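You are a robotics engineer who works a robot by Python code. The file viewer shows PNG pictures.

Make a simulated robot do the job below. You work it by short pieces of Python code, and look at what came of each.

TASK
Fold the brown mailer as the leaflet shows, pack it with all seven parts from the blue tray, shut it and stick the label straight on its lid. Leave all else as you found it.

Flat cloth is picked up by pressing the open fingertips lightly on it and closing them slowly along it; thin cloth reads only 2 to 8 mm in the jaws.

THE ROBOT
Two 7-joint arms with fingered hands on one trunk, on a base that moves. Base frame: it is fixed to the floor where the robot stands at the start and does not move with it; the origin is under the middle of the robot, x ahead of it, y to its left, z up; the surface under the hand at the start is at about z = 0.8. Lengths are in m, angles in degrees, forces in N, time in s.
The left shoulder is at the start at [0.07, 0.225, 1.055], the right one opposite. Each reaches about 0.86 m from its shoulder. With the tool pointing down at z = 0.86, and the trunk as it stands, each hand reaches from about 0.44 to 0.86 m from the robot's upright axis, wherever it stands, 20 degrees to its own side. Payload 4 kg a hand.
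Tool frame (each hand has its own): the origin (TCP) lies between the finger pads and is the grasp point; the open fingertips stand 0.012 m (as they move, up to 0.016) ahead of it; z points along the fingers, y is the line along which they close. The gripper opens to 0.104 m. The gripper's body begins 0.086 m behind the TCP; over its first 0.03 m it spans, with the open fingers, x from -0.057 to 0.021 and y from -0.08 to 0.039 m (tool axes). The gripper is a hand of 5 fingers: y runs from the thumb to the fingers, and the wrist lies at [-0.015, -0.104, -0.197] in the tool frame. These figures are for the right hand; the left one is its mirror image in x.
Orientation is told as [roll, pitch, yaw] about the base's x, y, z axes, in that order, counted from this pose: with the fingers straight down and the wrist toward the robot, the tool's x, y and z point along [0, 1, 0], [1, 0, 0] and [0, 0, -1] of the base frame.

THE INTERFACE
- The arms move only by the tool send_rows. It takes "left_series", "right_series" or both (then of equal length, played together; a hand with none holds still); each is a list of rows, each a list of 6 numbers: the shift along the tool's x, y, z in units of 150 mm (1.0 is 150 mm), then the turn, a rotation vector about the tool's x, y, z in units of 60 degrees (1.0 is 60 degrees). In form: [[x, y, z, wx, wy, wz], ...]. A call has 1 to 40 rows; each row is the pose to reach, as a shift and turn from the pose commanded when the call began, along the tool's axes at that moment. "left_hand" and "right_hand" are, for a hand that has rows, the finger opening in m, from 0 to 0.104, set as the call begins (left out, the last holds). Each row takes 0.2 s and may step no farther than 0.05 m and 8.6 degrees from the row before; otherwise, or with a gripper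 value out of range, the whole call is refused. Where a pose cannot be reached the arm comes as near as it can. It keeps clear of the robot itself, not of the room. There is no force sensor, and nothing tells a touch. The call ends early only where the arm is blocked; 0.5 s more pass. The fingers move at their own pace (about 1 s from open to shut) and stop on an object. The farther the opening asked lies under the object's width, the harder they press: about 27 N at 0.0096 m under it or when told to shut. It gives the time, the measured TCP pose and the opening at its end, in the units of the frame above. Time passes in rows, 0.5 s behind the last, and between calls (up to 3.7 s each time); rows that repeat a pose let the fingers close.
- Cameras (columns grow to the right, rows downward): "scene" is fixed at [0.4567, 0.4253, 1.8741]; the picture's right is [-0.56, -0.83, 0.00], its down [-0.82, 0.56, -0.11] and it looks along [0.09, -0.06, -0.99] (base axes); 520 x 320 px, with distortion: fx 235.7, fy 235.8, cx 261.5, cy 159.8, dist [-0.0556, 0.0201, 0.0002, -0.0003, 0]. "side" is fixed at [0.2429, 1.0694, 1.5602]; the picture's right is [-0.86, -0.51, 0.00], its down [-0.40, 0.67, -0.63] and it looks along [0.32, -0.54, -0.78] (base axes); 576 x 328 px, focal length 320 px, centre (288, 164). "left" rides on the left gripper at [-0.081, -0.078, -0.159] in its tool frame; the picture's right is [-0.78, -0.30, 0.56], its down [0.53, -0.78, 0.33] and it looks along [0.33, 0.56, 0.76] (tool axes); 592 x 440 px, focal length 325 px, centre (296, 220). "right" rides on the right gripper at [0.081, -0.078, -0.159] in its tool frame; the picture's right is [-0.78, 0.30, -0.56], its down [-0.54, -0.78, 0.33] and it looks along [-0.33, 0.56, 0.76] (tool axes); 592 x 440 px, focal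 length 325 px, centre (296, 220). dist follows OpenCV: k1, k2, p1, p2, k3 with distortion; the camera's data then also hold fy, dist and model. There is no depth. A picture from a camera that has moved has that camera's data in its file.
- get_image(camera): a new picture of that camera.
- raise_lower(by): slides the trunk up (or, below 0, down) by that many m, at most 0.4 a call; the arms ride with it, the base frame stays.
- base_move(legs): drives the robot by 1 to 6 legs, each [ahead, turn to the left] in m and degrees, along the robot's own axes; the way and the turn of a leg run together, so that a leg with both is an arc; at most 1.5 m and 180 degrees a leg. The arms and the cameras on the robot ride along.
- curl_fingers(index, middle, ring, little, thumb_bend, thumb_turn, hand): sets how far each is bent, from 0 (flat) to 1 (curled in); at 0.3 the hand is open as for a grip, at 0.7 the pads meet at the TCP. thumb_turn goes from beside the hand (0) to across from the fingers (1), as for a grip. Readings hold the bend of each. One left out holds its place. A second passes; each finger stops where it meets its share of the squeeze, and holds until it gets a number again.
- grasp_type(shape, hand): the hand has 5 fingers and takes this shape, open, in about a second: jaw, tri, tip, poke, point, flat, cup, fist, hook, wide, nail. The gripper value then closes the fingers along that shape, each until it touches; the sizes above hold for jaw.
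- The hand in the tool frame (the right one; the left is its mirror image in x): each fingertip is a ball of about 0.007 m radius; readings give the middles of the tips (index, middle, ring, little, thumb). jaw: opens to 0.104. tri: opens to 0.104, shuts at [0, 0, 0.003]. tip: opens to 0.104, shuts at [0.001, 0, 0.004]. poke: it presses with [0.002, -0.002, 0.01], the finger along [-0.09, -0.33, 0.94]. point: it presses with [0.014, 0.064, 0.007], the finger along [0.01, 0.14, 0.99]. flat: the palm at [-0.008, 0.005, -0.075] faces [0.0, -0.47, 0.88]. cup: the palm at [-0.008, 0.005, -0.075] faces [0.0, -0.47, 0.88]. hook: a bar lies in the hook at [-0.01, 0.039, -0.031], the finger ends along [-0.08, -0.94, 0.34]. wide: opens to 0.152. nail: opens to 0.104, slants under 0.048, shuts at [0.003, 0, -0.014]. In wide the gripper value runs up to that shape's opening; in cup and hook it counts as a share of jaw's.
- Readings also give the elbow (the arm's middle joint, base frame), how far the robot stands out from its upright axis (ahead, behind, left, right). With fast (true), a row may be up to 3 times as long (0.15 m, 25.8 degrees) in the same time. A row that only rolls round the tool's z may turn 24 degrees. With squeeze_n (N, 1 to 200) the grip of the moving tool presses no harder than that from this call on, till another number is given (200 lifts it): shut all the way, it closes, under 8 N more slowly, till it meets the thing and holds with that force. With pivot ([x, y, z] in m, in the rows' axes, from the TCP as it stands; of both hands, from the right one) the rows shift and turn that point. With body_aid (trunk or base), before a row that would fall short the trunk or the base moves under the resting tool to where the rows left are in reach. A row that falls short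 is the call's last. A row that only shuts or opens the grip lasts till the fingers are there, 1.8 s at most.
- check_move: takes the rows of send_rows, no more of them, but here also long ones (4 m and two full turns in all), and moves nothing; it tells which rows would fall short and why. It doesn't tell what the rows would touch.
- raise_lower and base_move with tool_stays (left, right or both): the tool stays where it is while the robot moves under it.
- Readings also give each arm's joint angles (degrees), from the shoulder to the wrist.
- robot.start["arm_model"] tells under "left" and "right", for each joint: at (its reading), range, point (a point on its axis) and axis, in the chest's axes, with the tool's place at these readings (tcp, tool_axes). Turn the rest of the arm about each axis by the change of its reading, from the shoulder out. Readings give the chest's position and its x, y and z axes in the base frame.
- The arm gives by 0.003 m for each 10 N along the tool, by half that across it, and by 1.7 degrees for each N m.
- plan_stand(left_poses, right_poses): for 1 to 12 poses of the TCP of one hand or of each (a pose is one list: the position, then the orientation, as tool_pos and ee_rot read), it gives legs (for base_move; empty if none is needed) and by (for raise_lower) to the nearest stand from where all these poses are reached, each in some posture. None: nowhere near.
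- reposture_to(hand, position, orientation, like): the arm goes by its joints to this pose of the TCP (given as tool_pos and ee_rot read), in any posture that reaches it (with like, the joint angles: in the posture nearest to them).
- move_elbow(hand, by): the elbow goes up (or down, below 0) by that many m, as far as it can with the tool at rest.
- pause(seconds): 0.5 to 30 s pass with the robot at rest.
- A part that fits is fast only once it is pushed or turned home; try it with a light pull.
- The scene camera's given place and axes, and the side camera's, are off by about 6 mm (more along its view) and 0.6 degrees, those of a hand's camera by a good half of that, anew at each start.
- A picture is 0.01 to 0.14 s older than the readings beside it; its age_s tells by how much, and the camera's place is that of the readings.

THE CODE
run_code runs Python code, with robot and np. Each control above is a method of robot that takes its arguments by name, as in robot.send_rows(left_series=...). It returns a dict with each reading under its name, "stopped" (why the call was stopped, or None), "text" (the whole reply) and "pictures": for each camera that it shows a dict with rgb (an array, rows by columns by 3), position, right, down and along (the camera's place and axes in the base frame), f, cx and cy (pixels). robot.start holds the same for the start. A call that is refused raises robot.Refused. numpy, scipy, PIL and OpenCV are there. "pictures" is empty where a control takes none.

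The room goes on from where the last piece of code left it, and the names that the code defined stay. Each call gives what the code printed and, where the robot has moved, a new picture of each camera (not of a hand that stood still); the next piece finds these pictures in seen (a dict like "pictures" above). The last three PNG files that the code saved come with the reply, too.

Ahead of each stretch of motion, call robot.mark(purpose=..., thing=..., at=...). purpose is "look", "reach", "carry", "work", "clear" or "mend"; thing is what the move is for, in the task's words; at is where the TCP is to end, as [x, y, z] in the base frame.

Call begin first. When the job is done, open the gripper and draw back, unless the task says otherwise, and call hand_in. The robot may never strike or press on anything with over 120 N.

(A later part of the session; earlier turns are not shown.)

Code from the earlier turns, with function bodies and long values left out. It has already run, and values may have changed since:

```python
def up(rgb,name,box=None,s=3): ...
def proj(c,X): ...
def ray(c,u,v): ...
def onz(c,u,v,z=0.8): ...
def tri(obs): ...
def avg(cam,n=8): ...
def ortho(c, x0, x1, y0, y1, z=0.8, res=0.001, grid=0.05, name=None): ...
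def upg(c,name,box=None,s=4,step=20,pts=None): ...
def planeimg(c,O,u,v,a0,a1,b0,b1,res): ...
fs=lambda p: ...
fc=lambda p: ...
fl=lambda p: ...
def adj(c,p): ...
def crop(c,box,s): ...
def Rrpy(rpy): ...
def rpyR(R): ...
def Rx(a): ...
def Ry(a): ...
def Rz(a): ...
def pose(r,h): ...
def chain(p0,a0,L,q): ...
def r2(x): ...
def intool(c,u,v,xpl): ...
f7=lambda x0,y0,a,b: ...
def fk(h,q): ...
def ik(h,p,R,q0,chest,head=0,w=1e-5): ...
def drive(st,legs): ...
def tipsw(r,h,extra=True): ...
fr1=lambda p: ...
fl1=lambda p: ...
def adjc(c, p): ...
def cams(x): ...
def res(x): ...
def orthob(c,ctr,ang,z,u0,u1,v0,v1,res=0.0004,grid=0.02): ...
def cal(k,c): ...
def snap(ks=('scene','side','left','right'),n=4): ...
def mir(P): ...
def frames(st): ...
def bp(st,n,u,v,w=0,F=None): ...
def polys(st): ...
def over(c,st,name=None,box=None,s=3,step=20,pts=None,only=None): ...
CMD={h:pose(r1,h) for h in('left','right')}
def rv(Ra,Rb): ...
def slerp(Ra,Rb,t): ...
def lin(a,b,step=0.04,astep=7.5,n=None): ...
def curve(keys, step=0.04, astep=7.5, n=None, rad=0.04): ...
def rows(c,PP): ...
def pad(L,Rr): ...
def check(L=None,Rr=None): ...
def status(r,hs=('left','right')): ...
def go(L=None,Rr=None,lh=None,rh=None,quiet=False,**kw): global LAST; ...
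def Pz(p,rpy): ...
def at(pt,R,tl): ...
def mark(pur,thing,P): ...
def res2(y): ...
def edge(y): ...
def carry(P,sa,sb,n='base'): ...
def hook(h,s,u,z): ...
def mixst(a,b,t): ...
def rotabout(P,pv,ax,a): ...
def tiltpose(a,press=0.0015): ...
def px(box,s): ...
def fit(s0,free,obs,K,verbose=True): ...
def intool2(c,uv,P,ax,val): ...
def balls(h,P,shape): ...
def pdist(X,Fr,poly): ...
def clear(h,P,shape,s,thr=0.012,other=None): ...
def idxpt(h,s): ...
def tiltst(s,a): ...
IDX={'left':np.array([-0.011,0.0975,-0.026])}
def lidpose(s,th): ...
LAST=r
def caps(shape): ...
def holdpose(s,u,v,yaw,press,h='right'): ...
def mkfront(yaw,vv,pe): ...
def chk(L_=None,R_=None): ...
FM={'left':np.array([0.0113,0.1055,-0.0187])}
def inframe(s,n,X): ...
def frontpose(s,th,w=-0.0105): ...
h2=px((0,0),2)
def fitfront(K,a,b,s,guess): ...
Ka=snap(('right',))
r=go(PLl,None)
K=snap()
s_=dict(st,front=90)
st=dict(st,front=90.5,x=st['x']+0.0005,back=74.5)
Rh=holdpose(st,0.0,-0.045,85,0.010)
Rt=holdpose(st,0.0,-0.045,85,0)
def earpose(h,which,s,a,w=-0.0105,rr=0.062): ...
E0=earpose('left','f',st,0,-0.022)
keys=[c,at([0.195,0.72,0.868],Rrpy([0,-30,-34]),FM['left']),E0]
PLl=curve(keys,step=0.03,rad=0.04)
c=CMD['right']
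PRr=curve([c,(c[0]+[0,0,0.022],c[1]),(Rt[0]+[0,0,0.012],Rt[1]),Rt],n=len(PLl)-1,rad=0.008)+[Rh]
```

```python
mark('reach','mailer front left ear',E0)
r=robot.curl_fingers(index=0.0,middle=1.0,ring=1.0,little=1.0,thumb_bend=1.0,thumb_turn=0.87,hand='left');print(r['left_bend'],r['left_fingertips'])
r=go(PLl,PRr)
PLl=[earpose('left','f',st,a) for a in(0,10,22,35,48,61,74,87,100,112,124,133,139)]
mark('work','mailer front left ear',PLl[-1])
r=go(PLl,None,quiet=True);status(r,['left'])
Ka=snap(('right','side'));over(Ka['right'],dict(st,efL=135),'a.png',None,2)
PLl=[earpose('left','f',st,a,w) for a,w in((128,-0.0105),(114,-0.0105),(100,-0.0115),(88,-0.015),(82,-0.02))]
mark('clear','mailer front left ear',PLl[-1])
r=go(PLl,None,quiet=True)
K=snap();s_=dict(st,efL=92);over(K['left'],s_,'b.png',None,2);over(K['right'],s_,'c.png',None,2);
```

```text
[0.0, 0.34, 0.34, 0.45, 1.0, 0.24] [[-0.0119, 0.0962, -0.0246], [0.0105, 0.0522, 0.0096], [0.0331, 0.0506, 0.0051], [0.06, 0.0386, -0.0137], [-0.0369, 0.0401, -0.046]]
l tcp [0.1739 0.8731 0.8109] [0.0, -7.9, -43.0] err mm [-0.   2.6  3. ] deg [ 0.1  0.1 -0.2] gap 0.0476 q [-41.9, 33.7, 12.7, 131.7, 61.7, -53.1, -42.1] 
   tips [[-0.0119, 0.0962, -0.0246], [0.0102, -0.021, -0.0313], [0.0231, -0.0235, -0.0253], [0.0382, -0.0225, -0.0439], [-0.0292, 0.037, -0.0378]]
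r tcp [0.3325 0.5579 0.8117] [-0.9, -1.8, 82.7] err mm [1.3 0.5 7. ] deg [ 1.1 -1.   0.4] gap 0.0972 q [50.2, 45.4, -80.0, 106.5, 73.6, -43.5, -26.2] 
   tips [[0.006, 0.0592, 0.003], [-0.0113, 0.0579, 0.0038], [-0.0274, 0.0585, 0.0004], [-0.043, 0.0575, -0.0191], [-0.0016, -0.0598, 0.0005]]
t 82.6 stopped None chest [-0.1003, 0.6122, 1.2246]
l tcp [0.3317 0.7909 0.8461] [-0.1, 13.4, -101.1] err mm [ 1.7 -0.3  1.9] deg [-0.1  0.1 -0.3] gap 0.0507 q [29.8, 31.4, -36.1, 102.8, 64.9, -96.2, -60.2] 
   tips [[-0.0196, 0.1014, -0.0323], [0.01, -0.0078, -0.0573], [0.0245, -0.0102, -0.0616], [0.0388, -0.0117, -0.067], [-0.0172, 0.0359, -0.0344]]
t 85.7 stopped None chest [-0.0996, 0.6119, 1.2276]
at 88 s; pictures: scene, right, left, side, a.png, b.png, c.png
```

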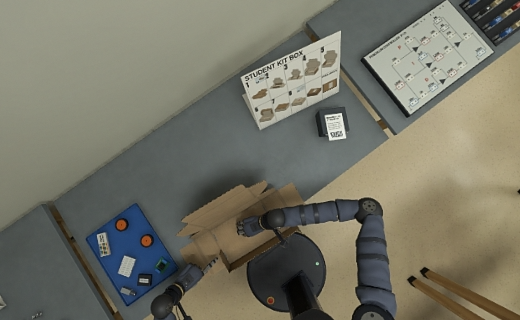

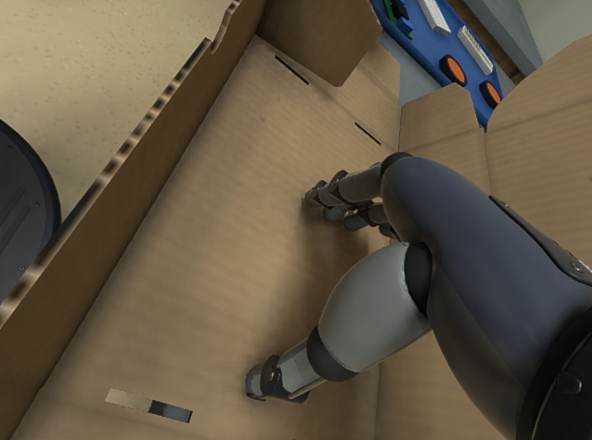

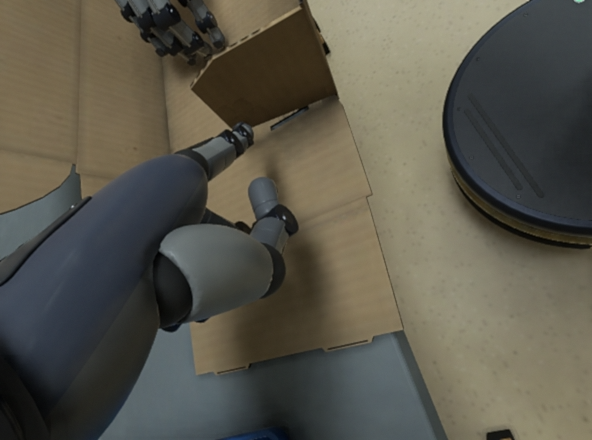

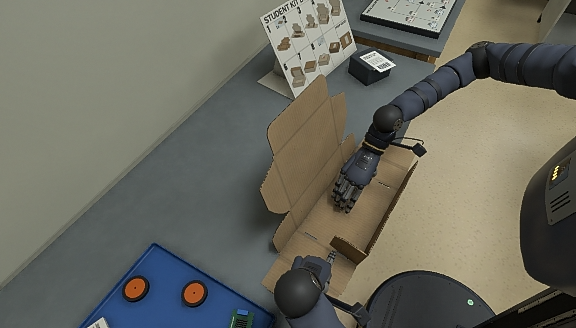

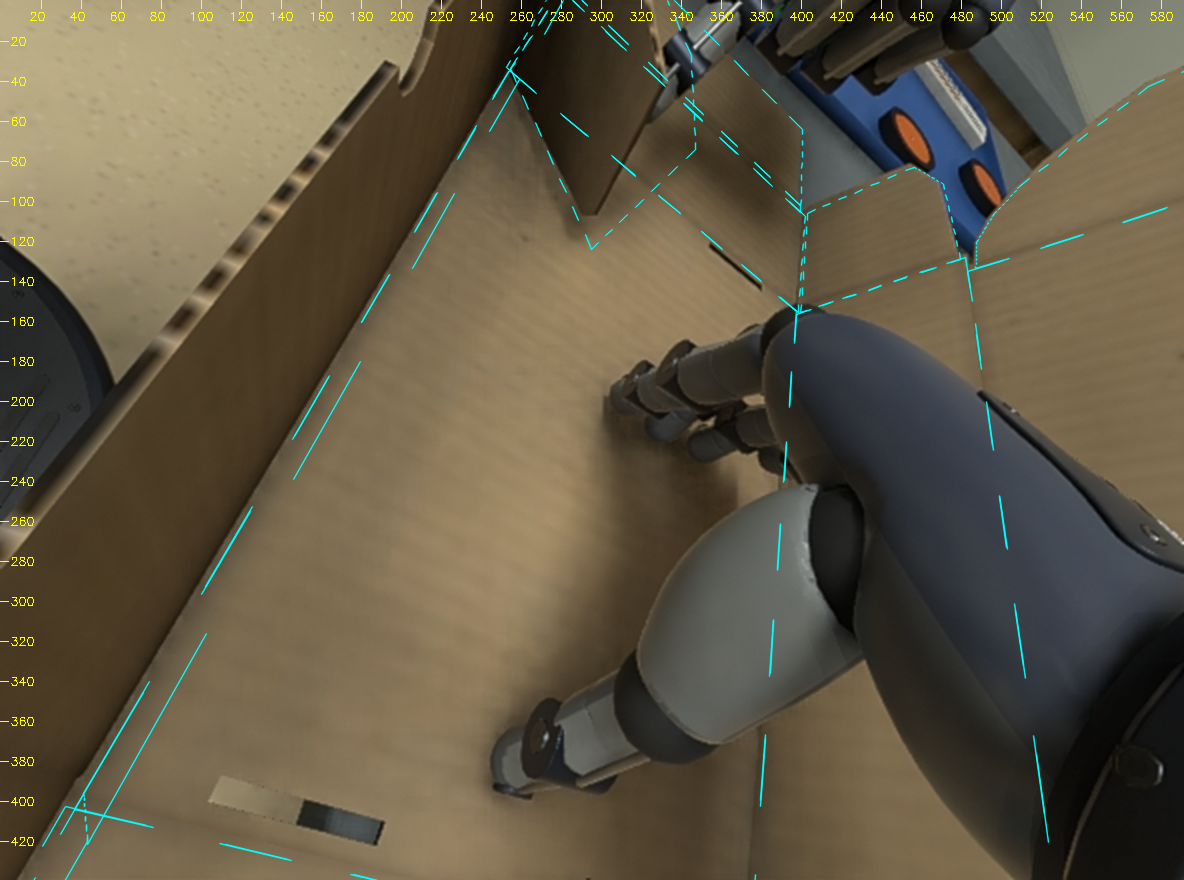

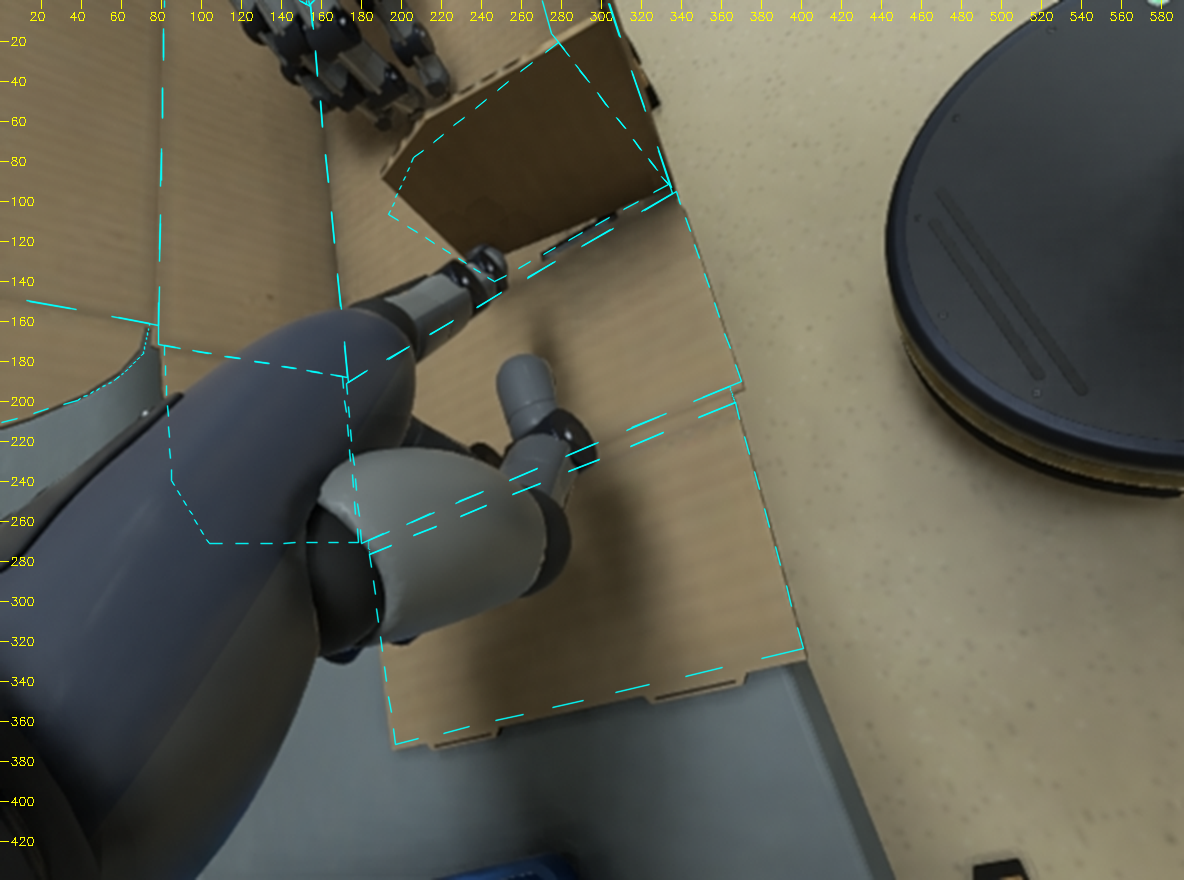

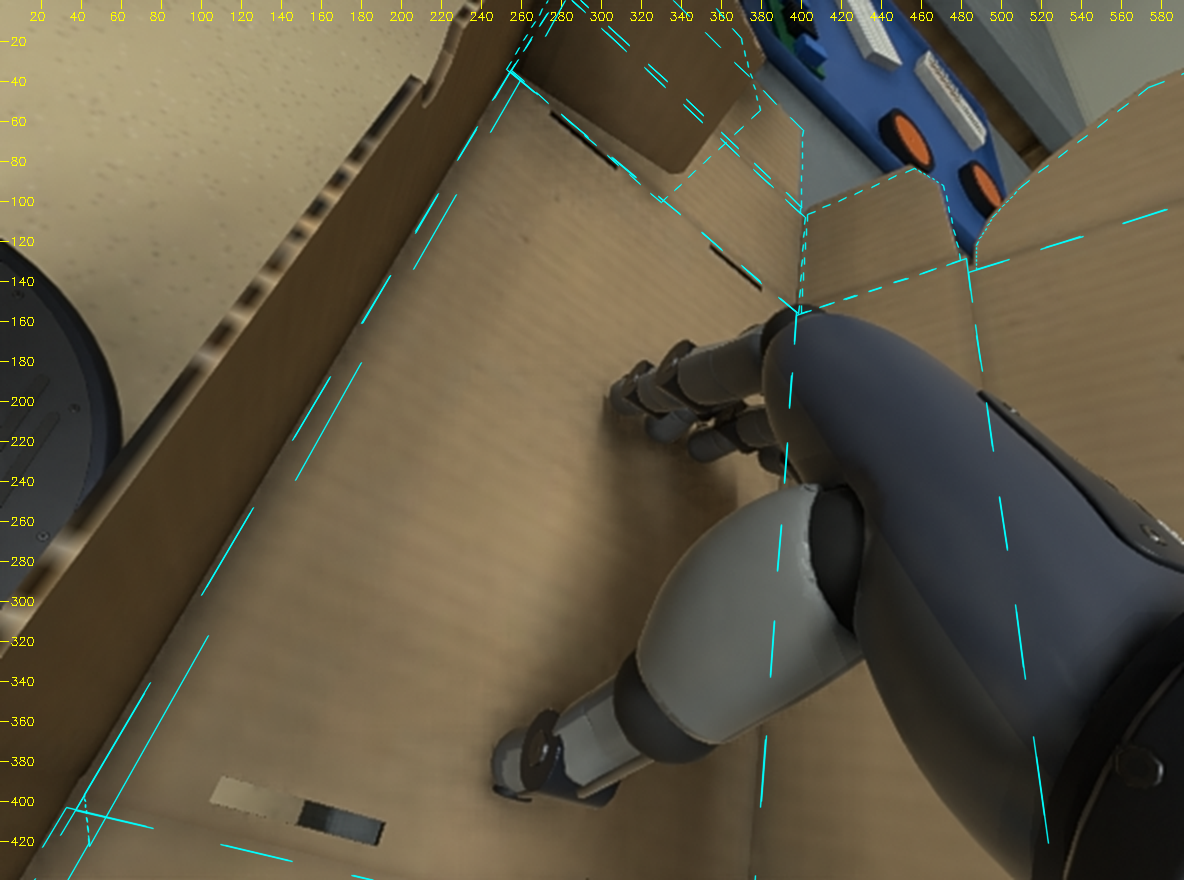

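```python
ob=[('right','efL',-0.089,0.211,h2(682,178)),('right','front',-0.164,-0.0095,h2(418,79)),('right','efL',-0.146,0.211,h2(764,61)),('left','efL',-0.146,0.211,h2(380,178)),('left','efL',-0.158,0.187,h2(422,122)),('left','efL',-0.161,0.13,h2(597,20)),('left','innL',-0.0805,0.293,h2(806,660)),('left','innL',0.0805,0.293,h2(392,748)),('right','base',-0.046,-0.127,h2(297,810)),('right','base',0.046,0.127,h2(736,267))]
st=fit(dict(st,efL=95,front=80),{'x':0.003,'y':0.003,'yaw':1,'front':20,'efL':20},ob,K)
fit(dict(st,efL=135),{'front':20,'efL':20},[('right','efL',-0.089,0.211,h2(590,218)),('right','front',-0.164,-0.0095,h2(395,64))],Ka)
print(LAST['left_fingertips'],LAST['time_s'])
```

```text
{'x': 0.3317, 'y': 0.6044, 'yaw': -3.3, 'front': 80.9, 'efL': 92.5} res [1.  2.6 0.4 1.  0.8 1.4 1.  0.4 1.  0.9]
{'front': 76.7, 'efL': 140.3} res [0.5 2.2]
[[-0.0119, 0.0968, -0.0254], [0.01, -0.0078, -0.0573], [0.0245, -0.0102, -0.0616], [0.0388, -0.0117, -0.067], [-0.0172, 0.0359, -0.0344]] 88.0
at 88 s; pictures: none, as the robot has not moved
```

```python
def earpose(h,which,s,a,w=-0.0105,rr=0.062):
    sg=1 if h=='left' else -1;n=('ef' if which=='f' else 'eb')+('L' if sg>0 else 'R')
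    hh=np.interp(a,[0,75,145],[0.042,0.042,0.016])
    if which=='f':
        yaw=np.interp(a,[0,45,90,145],[-40,-60,-82,-100]);pit=np.interp(a,[0,45,90,145],[-8,4,12,22]);u=-0.0865-hh
    else:
        yaw=np.interp(a,[0,45,90,145],[-100,-95,-82,-68]);pit=np.interp(a,[0,45,90,145],[8,10,16,30]);u=0.0865+hh
    return at(bp(dict(s,**{n:a}),n,u,sg*(0.13+rr),w),Rrpy([0,pit,s['yaw']+sg*yaw]),IDX[h])
def tp(h,s,u,v,z,rpy,tl=None):
    p=bp(s,'base',u,v,z);return at(p,Rrpy([rpy[0],rpy[1],rpy[2]+s['yaw']]),IDX[h] if tl is None else tl)
for a in(0,30,60,90,110,130,145):
    print('b',a,clear('left',earpose('left','b',st,a),'idx',dict(st,ebL=a),0.015,other=('right',Rt,0.104)))
keys=[CMD['left'],tp('left',st,0.02,0.228,0.046,[0,9,-88]),tp('left',st,0.122,0.238,0.04,[0,8,-98]),earpose('left','b',st,0,-0.022)]
PLl=curve(keys,step=0.03,rad=0.025)
for a in PLl: print(clear('left',a,'idx',st,0.015),end=' ; ')
PB=[earpose('left','b',st,a) for a in(0,10,22,35,48,61,74,87,100,112,124,133,140)]
chk(PLl+PB)
```

```text
b 0 index-ebL- -1
b 30 index-ebL- 1
b 60 index-ebL- 2
b 90 index-ebL- 2
b 110 index-ebL- 2
b 130 index-ebL- 2
b 145 index-ebL- 2
 ;  ;  ;  ;  ;  ;  ; index-ebL- 15 ; index-ebL- 10 ; 22 every row is in reach
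at 90 s; pictures: scene, side
```

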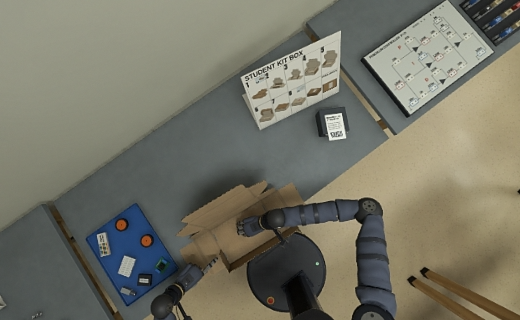

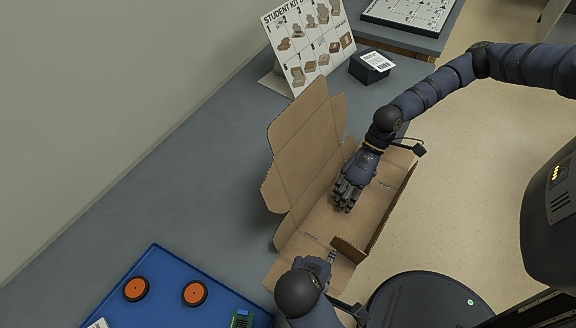

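```python
mark('reach','mailer back left ear',PLl[-1]);r=go(PLl,None,quiet=True)
mark('work','mailer back left ear',PB[-1]);r=go(PB,None,quiet=True);status(r,['left'])
Ka=snap(('right','left'));over(Ka['right'],dict(st,ebL=136),'a.png',None,2)
def earback(h,which,s,a,w):
    sg=1 if h=='left' else -1;n=('ef' if which=='f' else 'eb')+('L' if sg>0 else 'R');P=earpose(h,which,s,a,w)
    return at(bp(dict(s,**{n:a}),n,(0.0865+0.02)*(1 if which=='b' else -1),sg*0.192,w),earpose(h,which,s,max(a,115))[1],IDX[h])
PLl=[earback('left','b',st,a,w) for a,w in((128,-0.0105),(114,-0.0105),(100,-0.0115),(88,-0.015),(80,-0.022))]
mark('clear','mailer back left ear',PLl[-1])
r=go(PLl,None,quiet=True)
K=snap();s_=dict(st,ebL=92);over(K['left'],s_,'b.png',None,2);over(K['right'],s_,'c.png',None,2);
```

```text
l tcp [0.3632 0.7886 0.8596] [0.1, 29.0, -72.9] err mm [0.1 0.9 0.5] deg [ 0.3 -0.  -0.3] gap 0.0496 q [36.7, 23.9, -40.7, 98.7, 47.1, -103.5, -30.7] 
   tips [[-0.0053, 0.0988, -0.0285], [0.01, -0.0078, -0.0573], [0.0245, -0.0102, -0.0616], [0.0388, -0.0117, -0.067], [-0.0172, 0.0359, -0.0344]]
t 95.6 stopped None chest [-0.1007, 0.6131, 1.2254]
at 98 s; pictures: scene, left, side, a.png, b.png, c.png
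```

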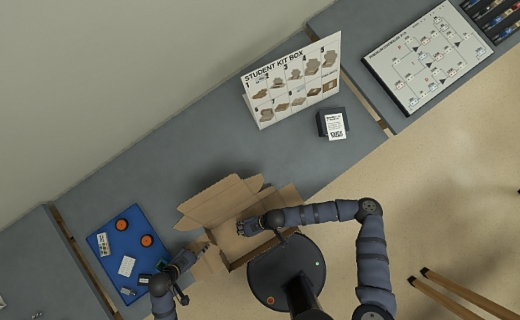

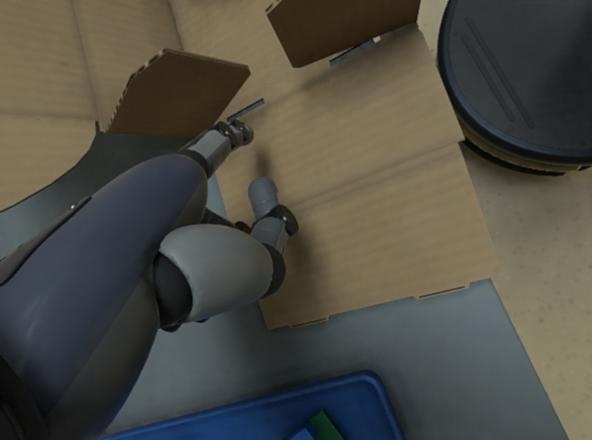

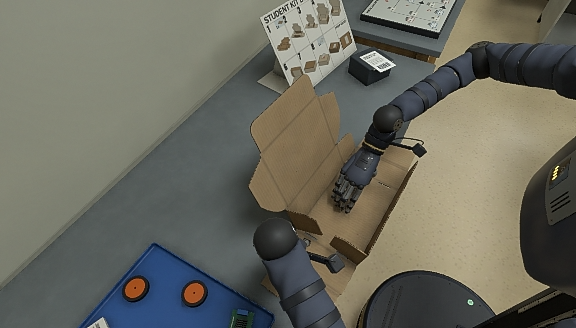

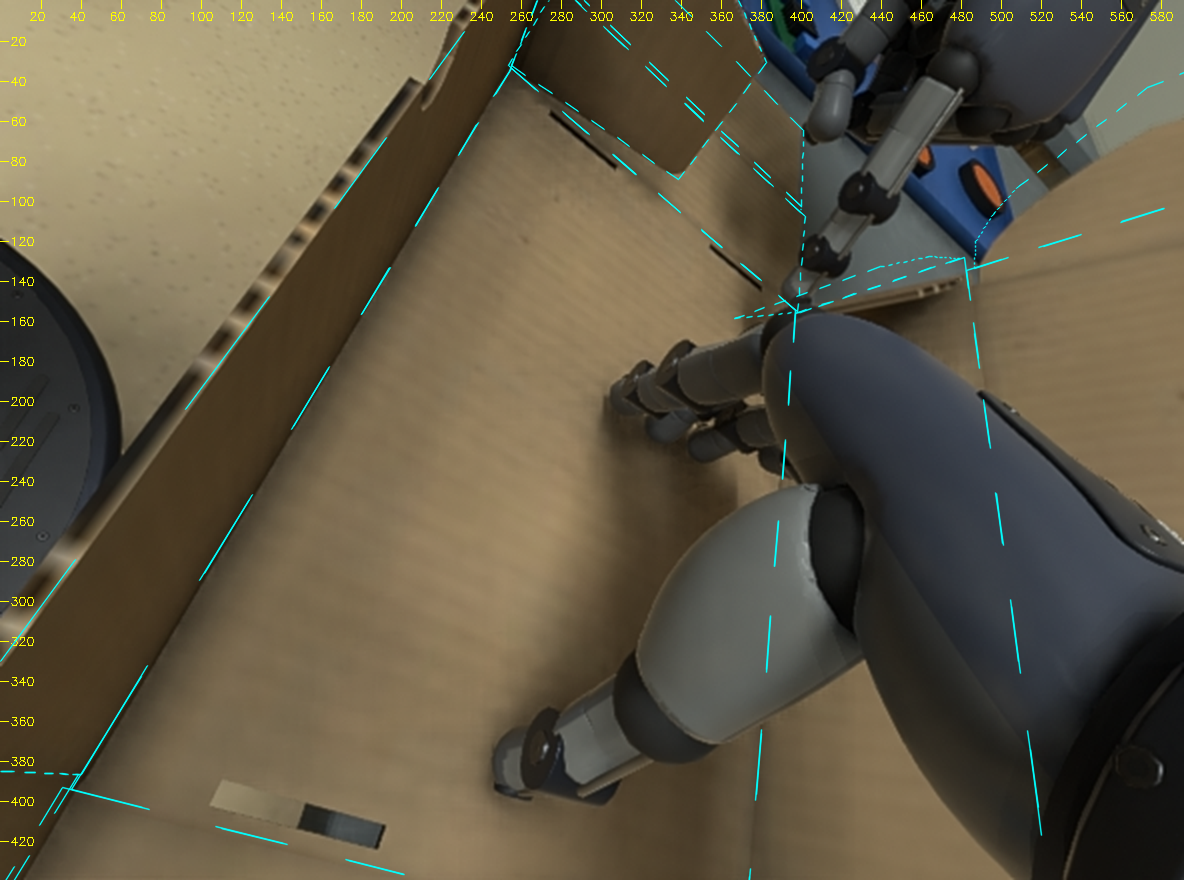

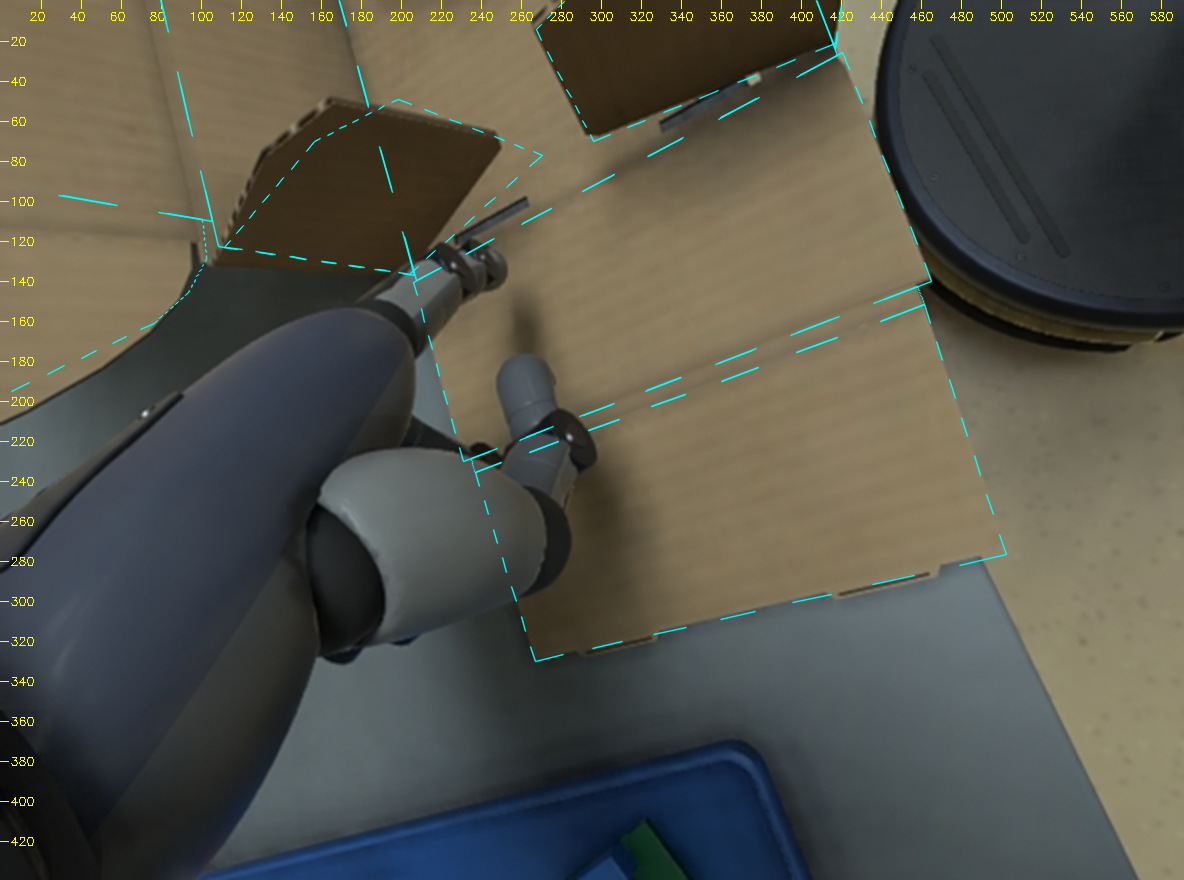

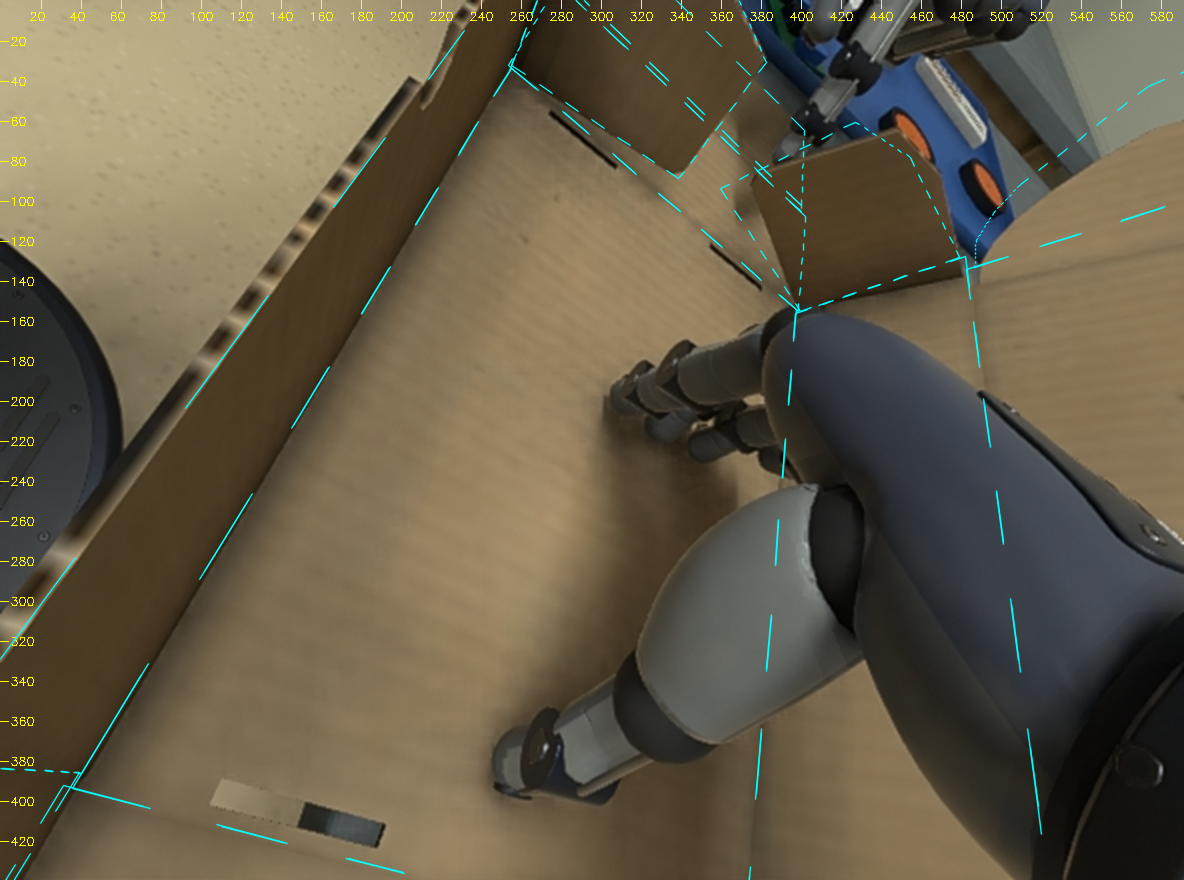

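```python
over(K['side'],dict(st,back=66,ebL=88),'a.png',(220,60,440,328),5)
ob=[('right','ebL',0.089,0.211,h2(748,180)),('right','ebL',0.146,0.211,h2(893,128)),('right','ebL',0.161,0.13,h2(960,276)),('left','ebL',0.089,0.211,h2(503,140)),('left','ebL',0.146,0.211,h2(329,102)),('left','ebL',0.161,0.13,h2(212,262)),
('left','innL',0.0805,0.293,h2(535,659)),('left','base',0.046,0.127,h2(493,219)),('left','outL',-0.088,0.211,h2(932,282)),('right','base',-0.046,-0.127,h2(297,812)),('right','base',0.046,0.127,h2(736,267)),('right','base',-0.046,0.127,h2(583,139)),('right','efL',-0.089,0.211,h2(682,178)),('right','front',-0.164,-0.0095,h2(418,79))]
st=fit(dict(st,back=68,ebL=90),{'x':0.003,'y':0.003,'yaw':1,'back':20,'ebL':20,'front':5,'efL':5},ob,K)
```

```text
{'x': 0.3309, 'y': 0.604, 'yaw': -3.4, 'back': 64.8, 'ebL': 93.1, 'front': 80.3, 'efL': 92.8} res [0.5 2.  1.2 1.5 1.  0.6 0.1 1.  0.7 0.4 0.7 0.8 1.  1.7]
at 98 s; pictures: a.png
```

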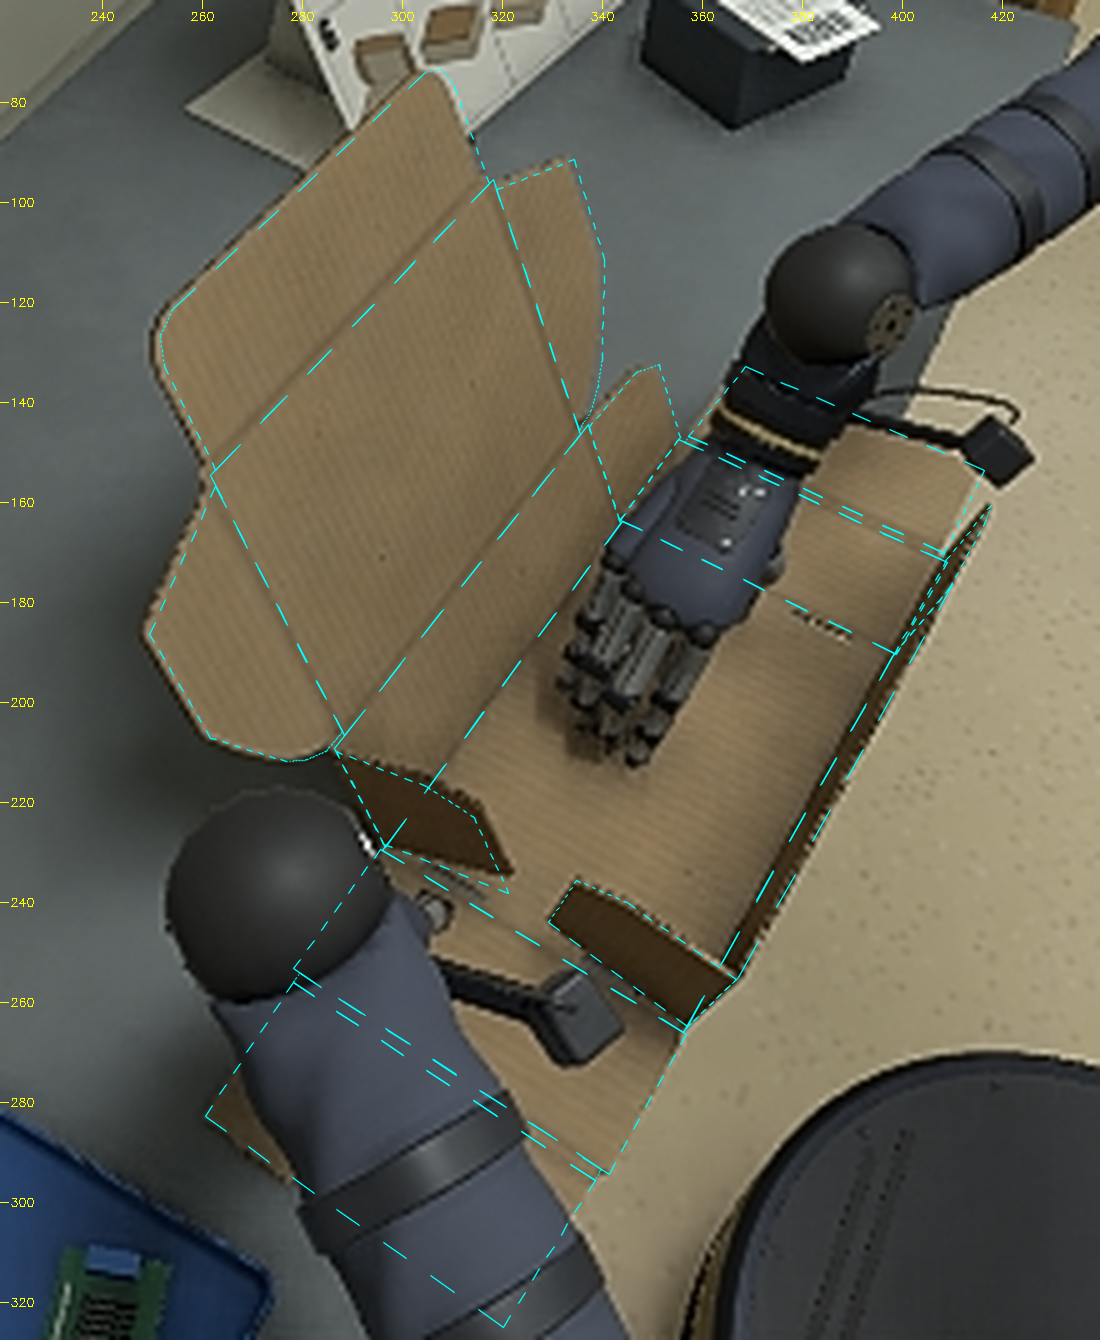

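```python
_caps2=caps
def caps(shape):
    if shape!='earhold': return _caps2(shape)
    a=_caps2(0.003);b=_caps2(0.09)
    return [c for c in a if c[0] not in('middle','ring','little')]+[c for c in b if c[0] in('middle','ring','little')]
PIN={'left':np.array([-0.003,0,0.0035]),'right':np.array([0.003,0,0.0035])}
def earhold(s,th,dz=0):
    p=bp(dict(s,back=th),'ebL',0.0865+0.012,0.13+0.067,-0.0012)+[0,0,dz]
    return at(p,Rrpy([0,7,s['yaw']-84]),PIN['left'])
for th in(65,75,86):
    P=earhold(st,th);print(th,inframe(st,'base',P[0]),clear('left',P,'earhold',dict(st,back=th),0.012,other=('right',Rt,0.104)))
G0=earhold(st,st['back'])
print(clear('left',G0,0.09,st,0.012))
c=CMD['left'];print(inframe(st,'base',c[0]),clear('left',c,0.104,st,0.02),'|',clear('left',c,0.05,st,0.02))
hi=(G0[0]+[0,0,0.075],G0[1]);keys=[c,(np.r_[c[0][:2],hi[0][2]],slerp(c[1],hi[1],0.6)),hi,G0]
PLl=curve(keys,step=0.03,rad=0.03)
for a in PLl: print(clear('left',a,0.09,st,0.012),end=' ; ')
chk(PLl+[earhold(st,t) for t in(72,80,86)])
```

```text
65 [0.0339 0.1274 0.0427] index-ebL+ 0, thumb-ebL- 1
75 [0.028  0.1274 0.0324] index-ebL+ 0, thumb-ebL- 1
86 [0.0236 0.1274 0.0201] index-base+ 8, thumb-base+ 10, middle-base+ 1, ring-base+ 5, little-back+ 8, palm-lid+ 9, little-lid+ 8, index-ebL+ 0, thumb-ebL- 1, palm-dustL+ 10, thumb-outL+ 10, middle-TABLE 3

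[0.0229 0.2626 0.0476] index-outL+ 15, middle-outL+ 15, ring-outL+ 18, index-stpL+ 15, middle-stpL+ 14, ring-stpL+ 18, index-innL+ 17, middle-innL+ 15, ring-innL+ 18, middle-TABLE 16 | 
 ;  ;  ;  ; index-ebL- 10, middle-ebL- 7, ring-ebL- 11 ;  ;  ;  ;  ; 12 every row is in reach
at 100 s; pictures: scene, side
```

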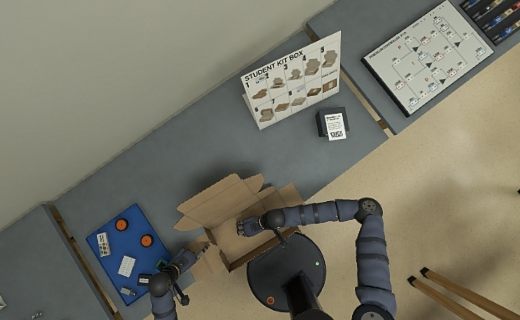

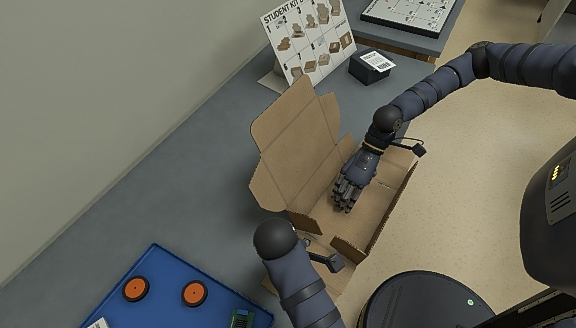

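```python
hi=(G0[0]+[0,0,0.083],G0[1]);keys=[c,(np.r_[c[0][:2],hi[0][2]],slerp(c[1],hi[1],0.6)),hi,G0]
PLl=curve(keys,step=0.03,rad=0.03)
mark('reach','mailer back left ear',G0)
r=robot.grasp_type(shape='jaw',hand='left')
r=go(PLl,None,lh=0.09)
K=snap();over(K['left'],st,'b.png',None,2);over(K['right'],st,'c.png',None,2);print(r['left_bend'])
```

```text
l tcp [0.3702 0.7278 0.8473] [-0.1, 6.7, -87.5] err mm [-2.3 -1.3 -0.6] deg [-0.3  0.1 -0.1] gap 0.0889 q [33.5, 24.8, -38.3, 95.8, 63.5, -87.4, -48.4] 
   tips [[-0.0062, 0.0513, 0.0043], [0.0109, 0.0519, 0.0041], [0.0275, 0.0529, -0.0005], [0.043, 0.0528, -0.0171], [0.0002, -0.0538, 0.0029]]
r tcp [0.3333 0.5587 0.8125] [-0.9, -1.5, 82.8] err mm [2.1 1.3 7.8] deg [ 0.8 -1.   0.5] gap 0.0936 q [50.4, 45.3, -80.0, 106.6, 73.5, -43.8, -26.0] 
   tips [[0.006, 0.0592, 0.003], [-0.0104, 0.0587, 0.0049], [-0.0274, 0.0585, 0.0004], [-0.043, 0.0575, -0.0191], [0.0004, -0.0579, -0.0001]]
t 103.2 stopped None chest [-0.1004, 0.6124, 1.2254]
[0.36, 0.35, 0.35, 0.35, 0.36, 0.98]
at 104 s; pictures: scene, left, side, b.png, c.png
```

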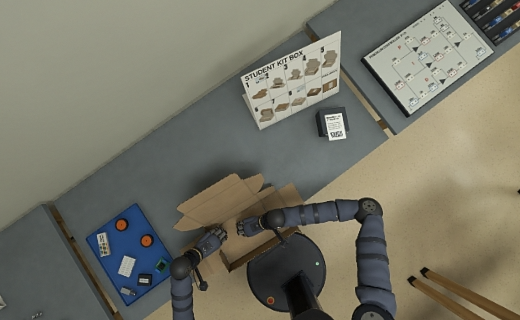

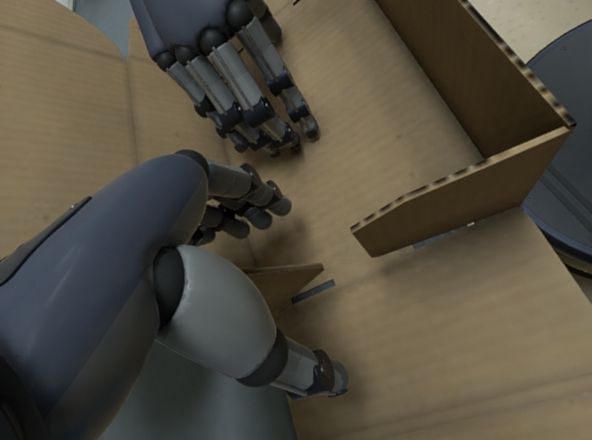

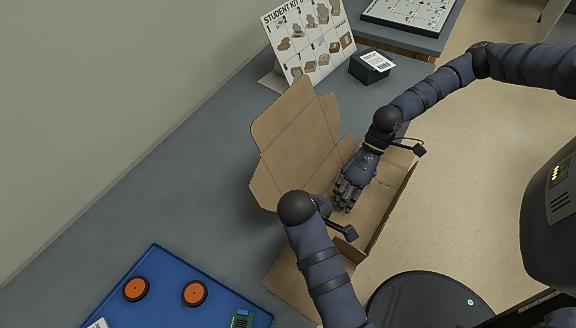

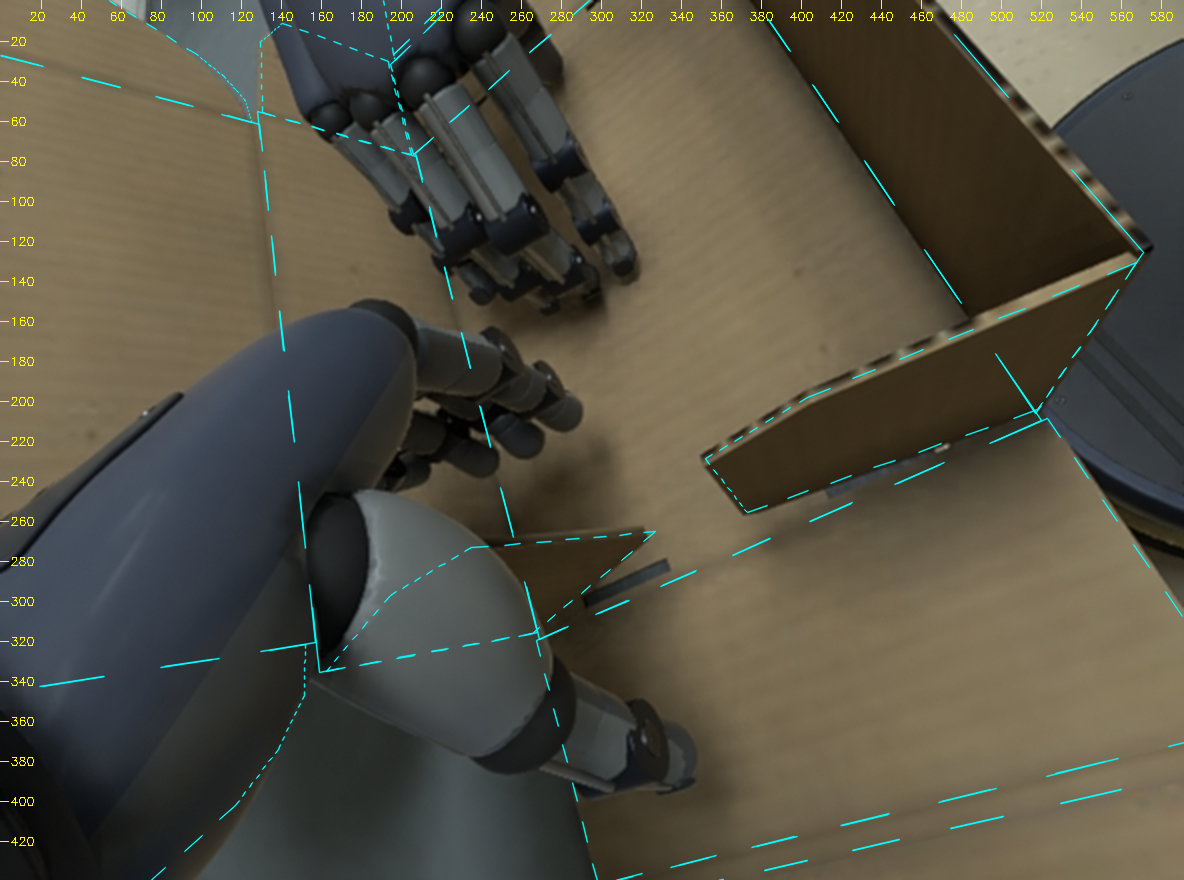

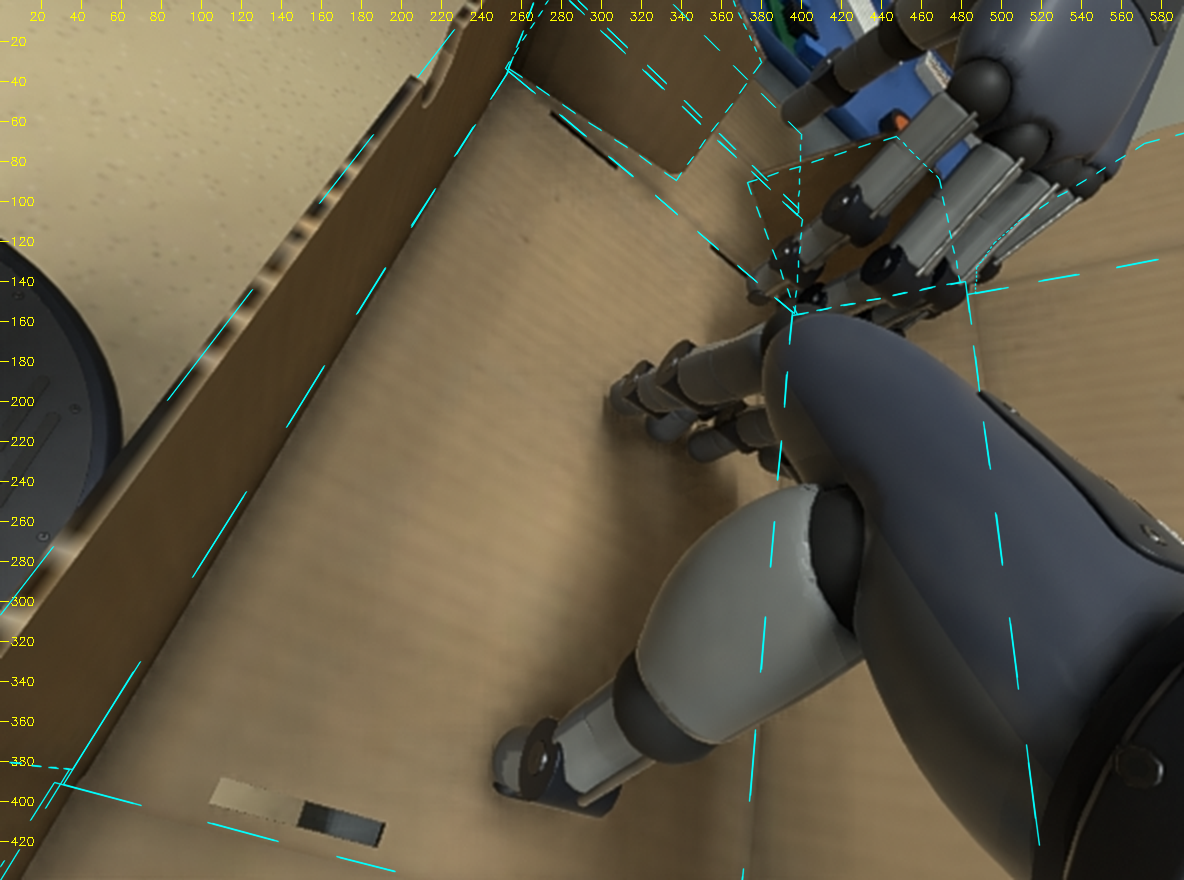

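```python
mark('work','mailer back wall',earhold(st,86))
r=robot.curl_fingers(index=0.76,thumb_bend=0.76,hand='left');print(r['left_bend'],r['left_fingertips'],r['left_finger_gap'])
PLl=[earhold(st,t) for t in(65.5,69,74,79,83,86)]+[earhold(st,87,-0.004)]
r=go(PLl,None);print(r['left_bend'])
K=snap();s_=dict(st,back=87,ebL=92);over(K['side'],s_,'a.png',(220,60,440,328),4);over(K['left'],s_,'b.png',None,2);over(K['right'],s_,'c.png',None,2);
```

```text
[0.69, 0.35, 0.35, 0.35, 0.74, 1.0] [[-0.0066, 0.0126, 0.0014], [0.0109, 0.0519, 0.0041], [0.0275, 0.0529, -0.0005], [0.043, 0.0528, -0.0171], [-0.0053, -0.0023, 0.0]] 0.0002
l tcp [0.3604 0.7261 0.8237] [-0.1, 6.6, -87.5] err mm [-1.3 -3.7  3.7] deg [-0.4  0.1 -0.1] gap 0.0002 q [30.6, 25.2, -39.2, 95.9, 62.1, -84.5, -49.6] 
   tips [[-0.006, 0.0137, 0.0019], [0.0109, 0.0519, 0.0041], [0.0275, 0.0529, -0.0005], [0.043, 0.0528, -0.0171], [-0.004, -0.0005, -0.0004]]
r tcp [0.3319 0.5582 0.8122] [-1.0, -1.4, 82.8] err mm [0.7 0.8 7.5] deg [ 0.7 -1.1  0.5] gap 0.0939 q [50.4, 45.2, -80.1, 106.5, 73.3, -43.9, -25.8] 
   tips [[0.006, 0.0592, 0.003], [-0.0104, 0.0587, 0.0049], [-0.0274, 0.0585, 0.0004], [-0.043, 0.0575, -0.0191], [0.0014, -0.0583, 0.0008]]
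t 106.8 stopped None chest [-0.1002, 0.611, 1.2245]
[0.68, 0.35, 0.35, 0.35, 0.73, 1.0]
at 107 s; pictures: scene, left, side, a.png, b.png, c.png
```

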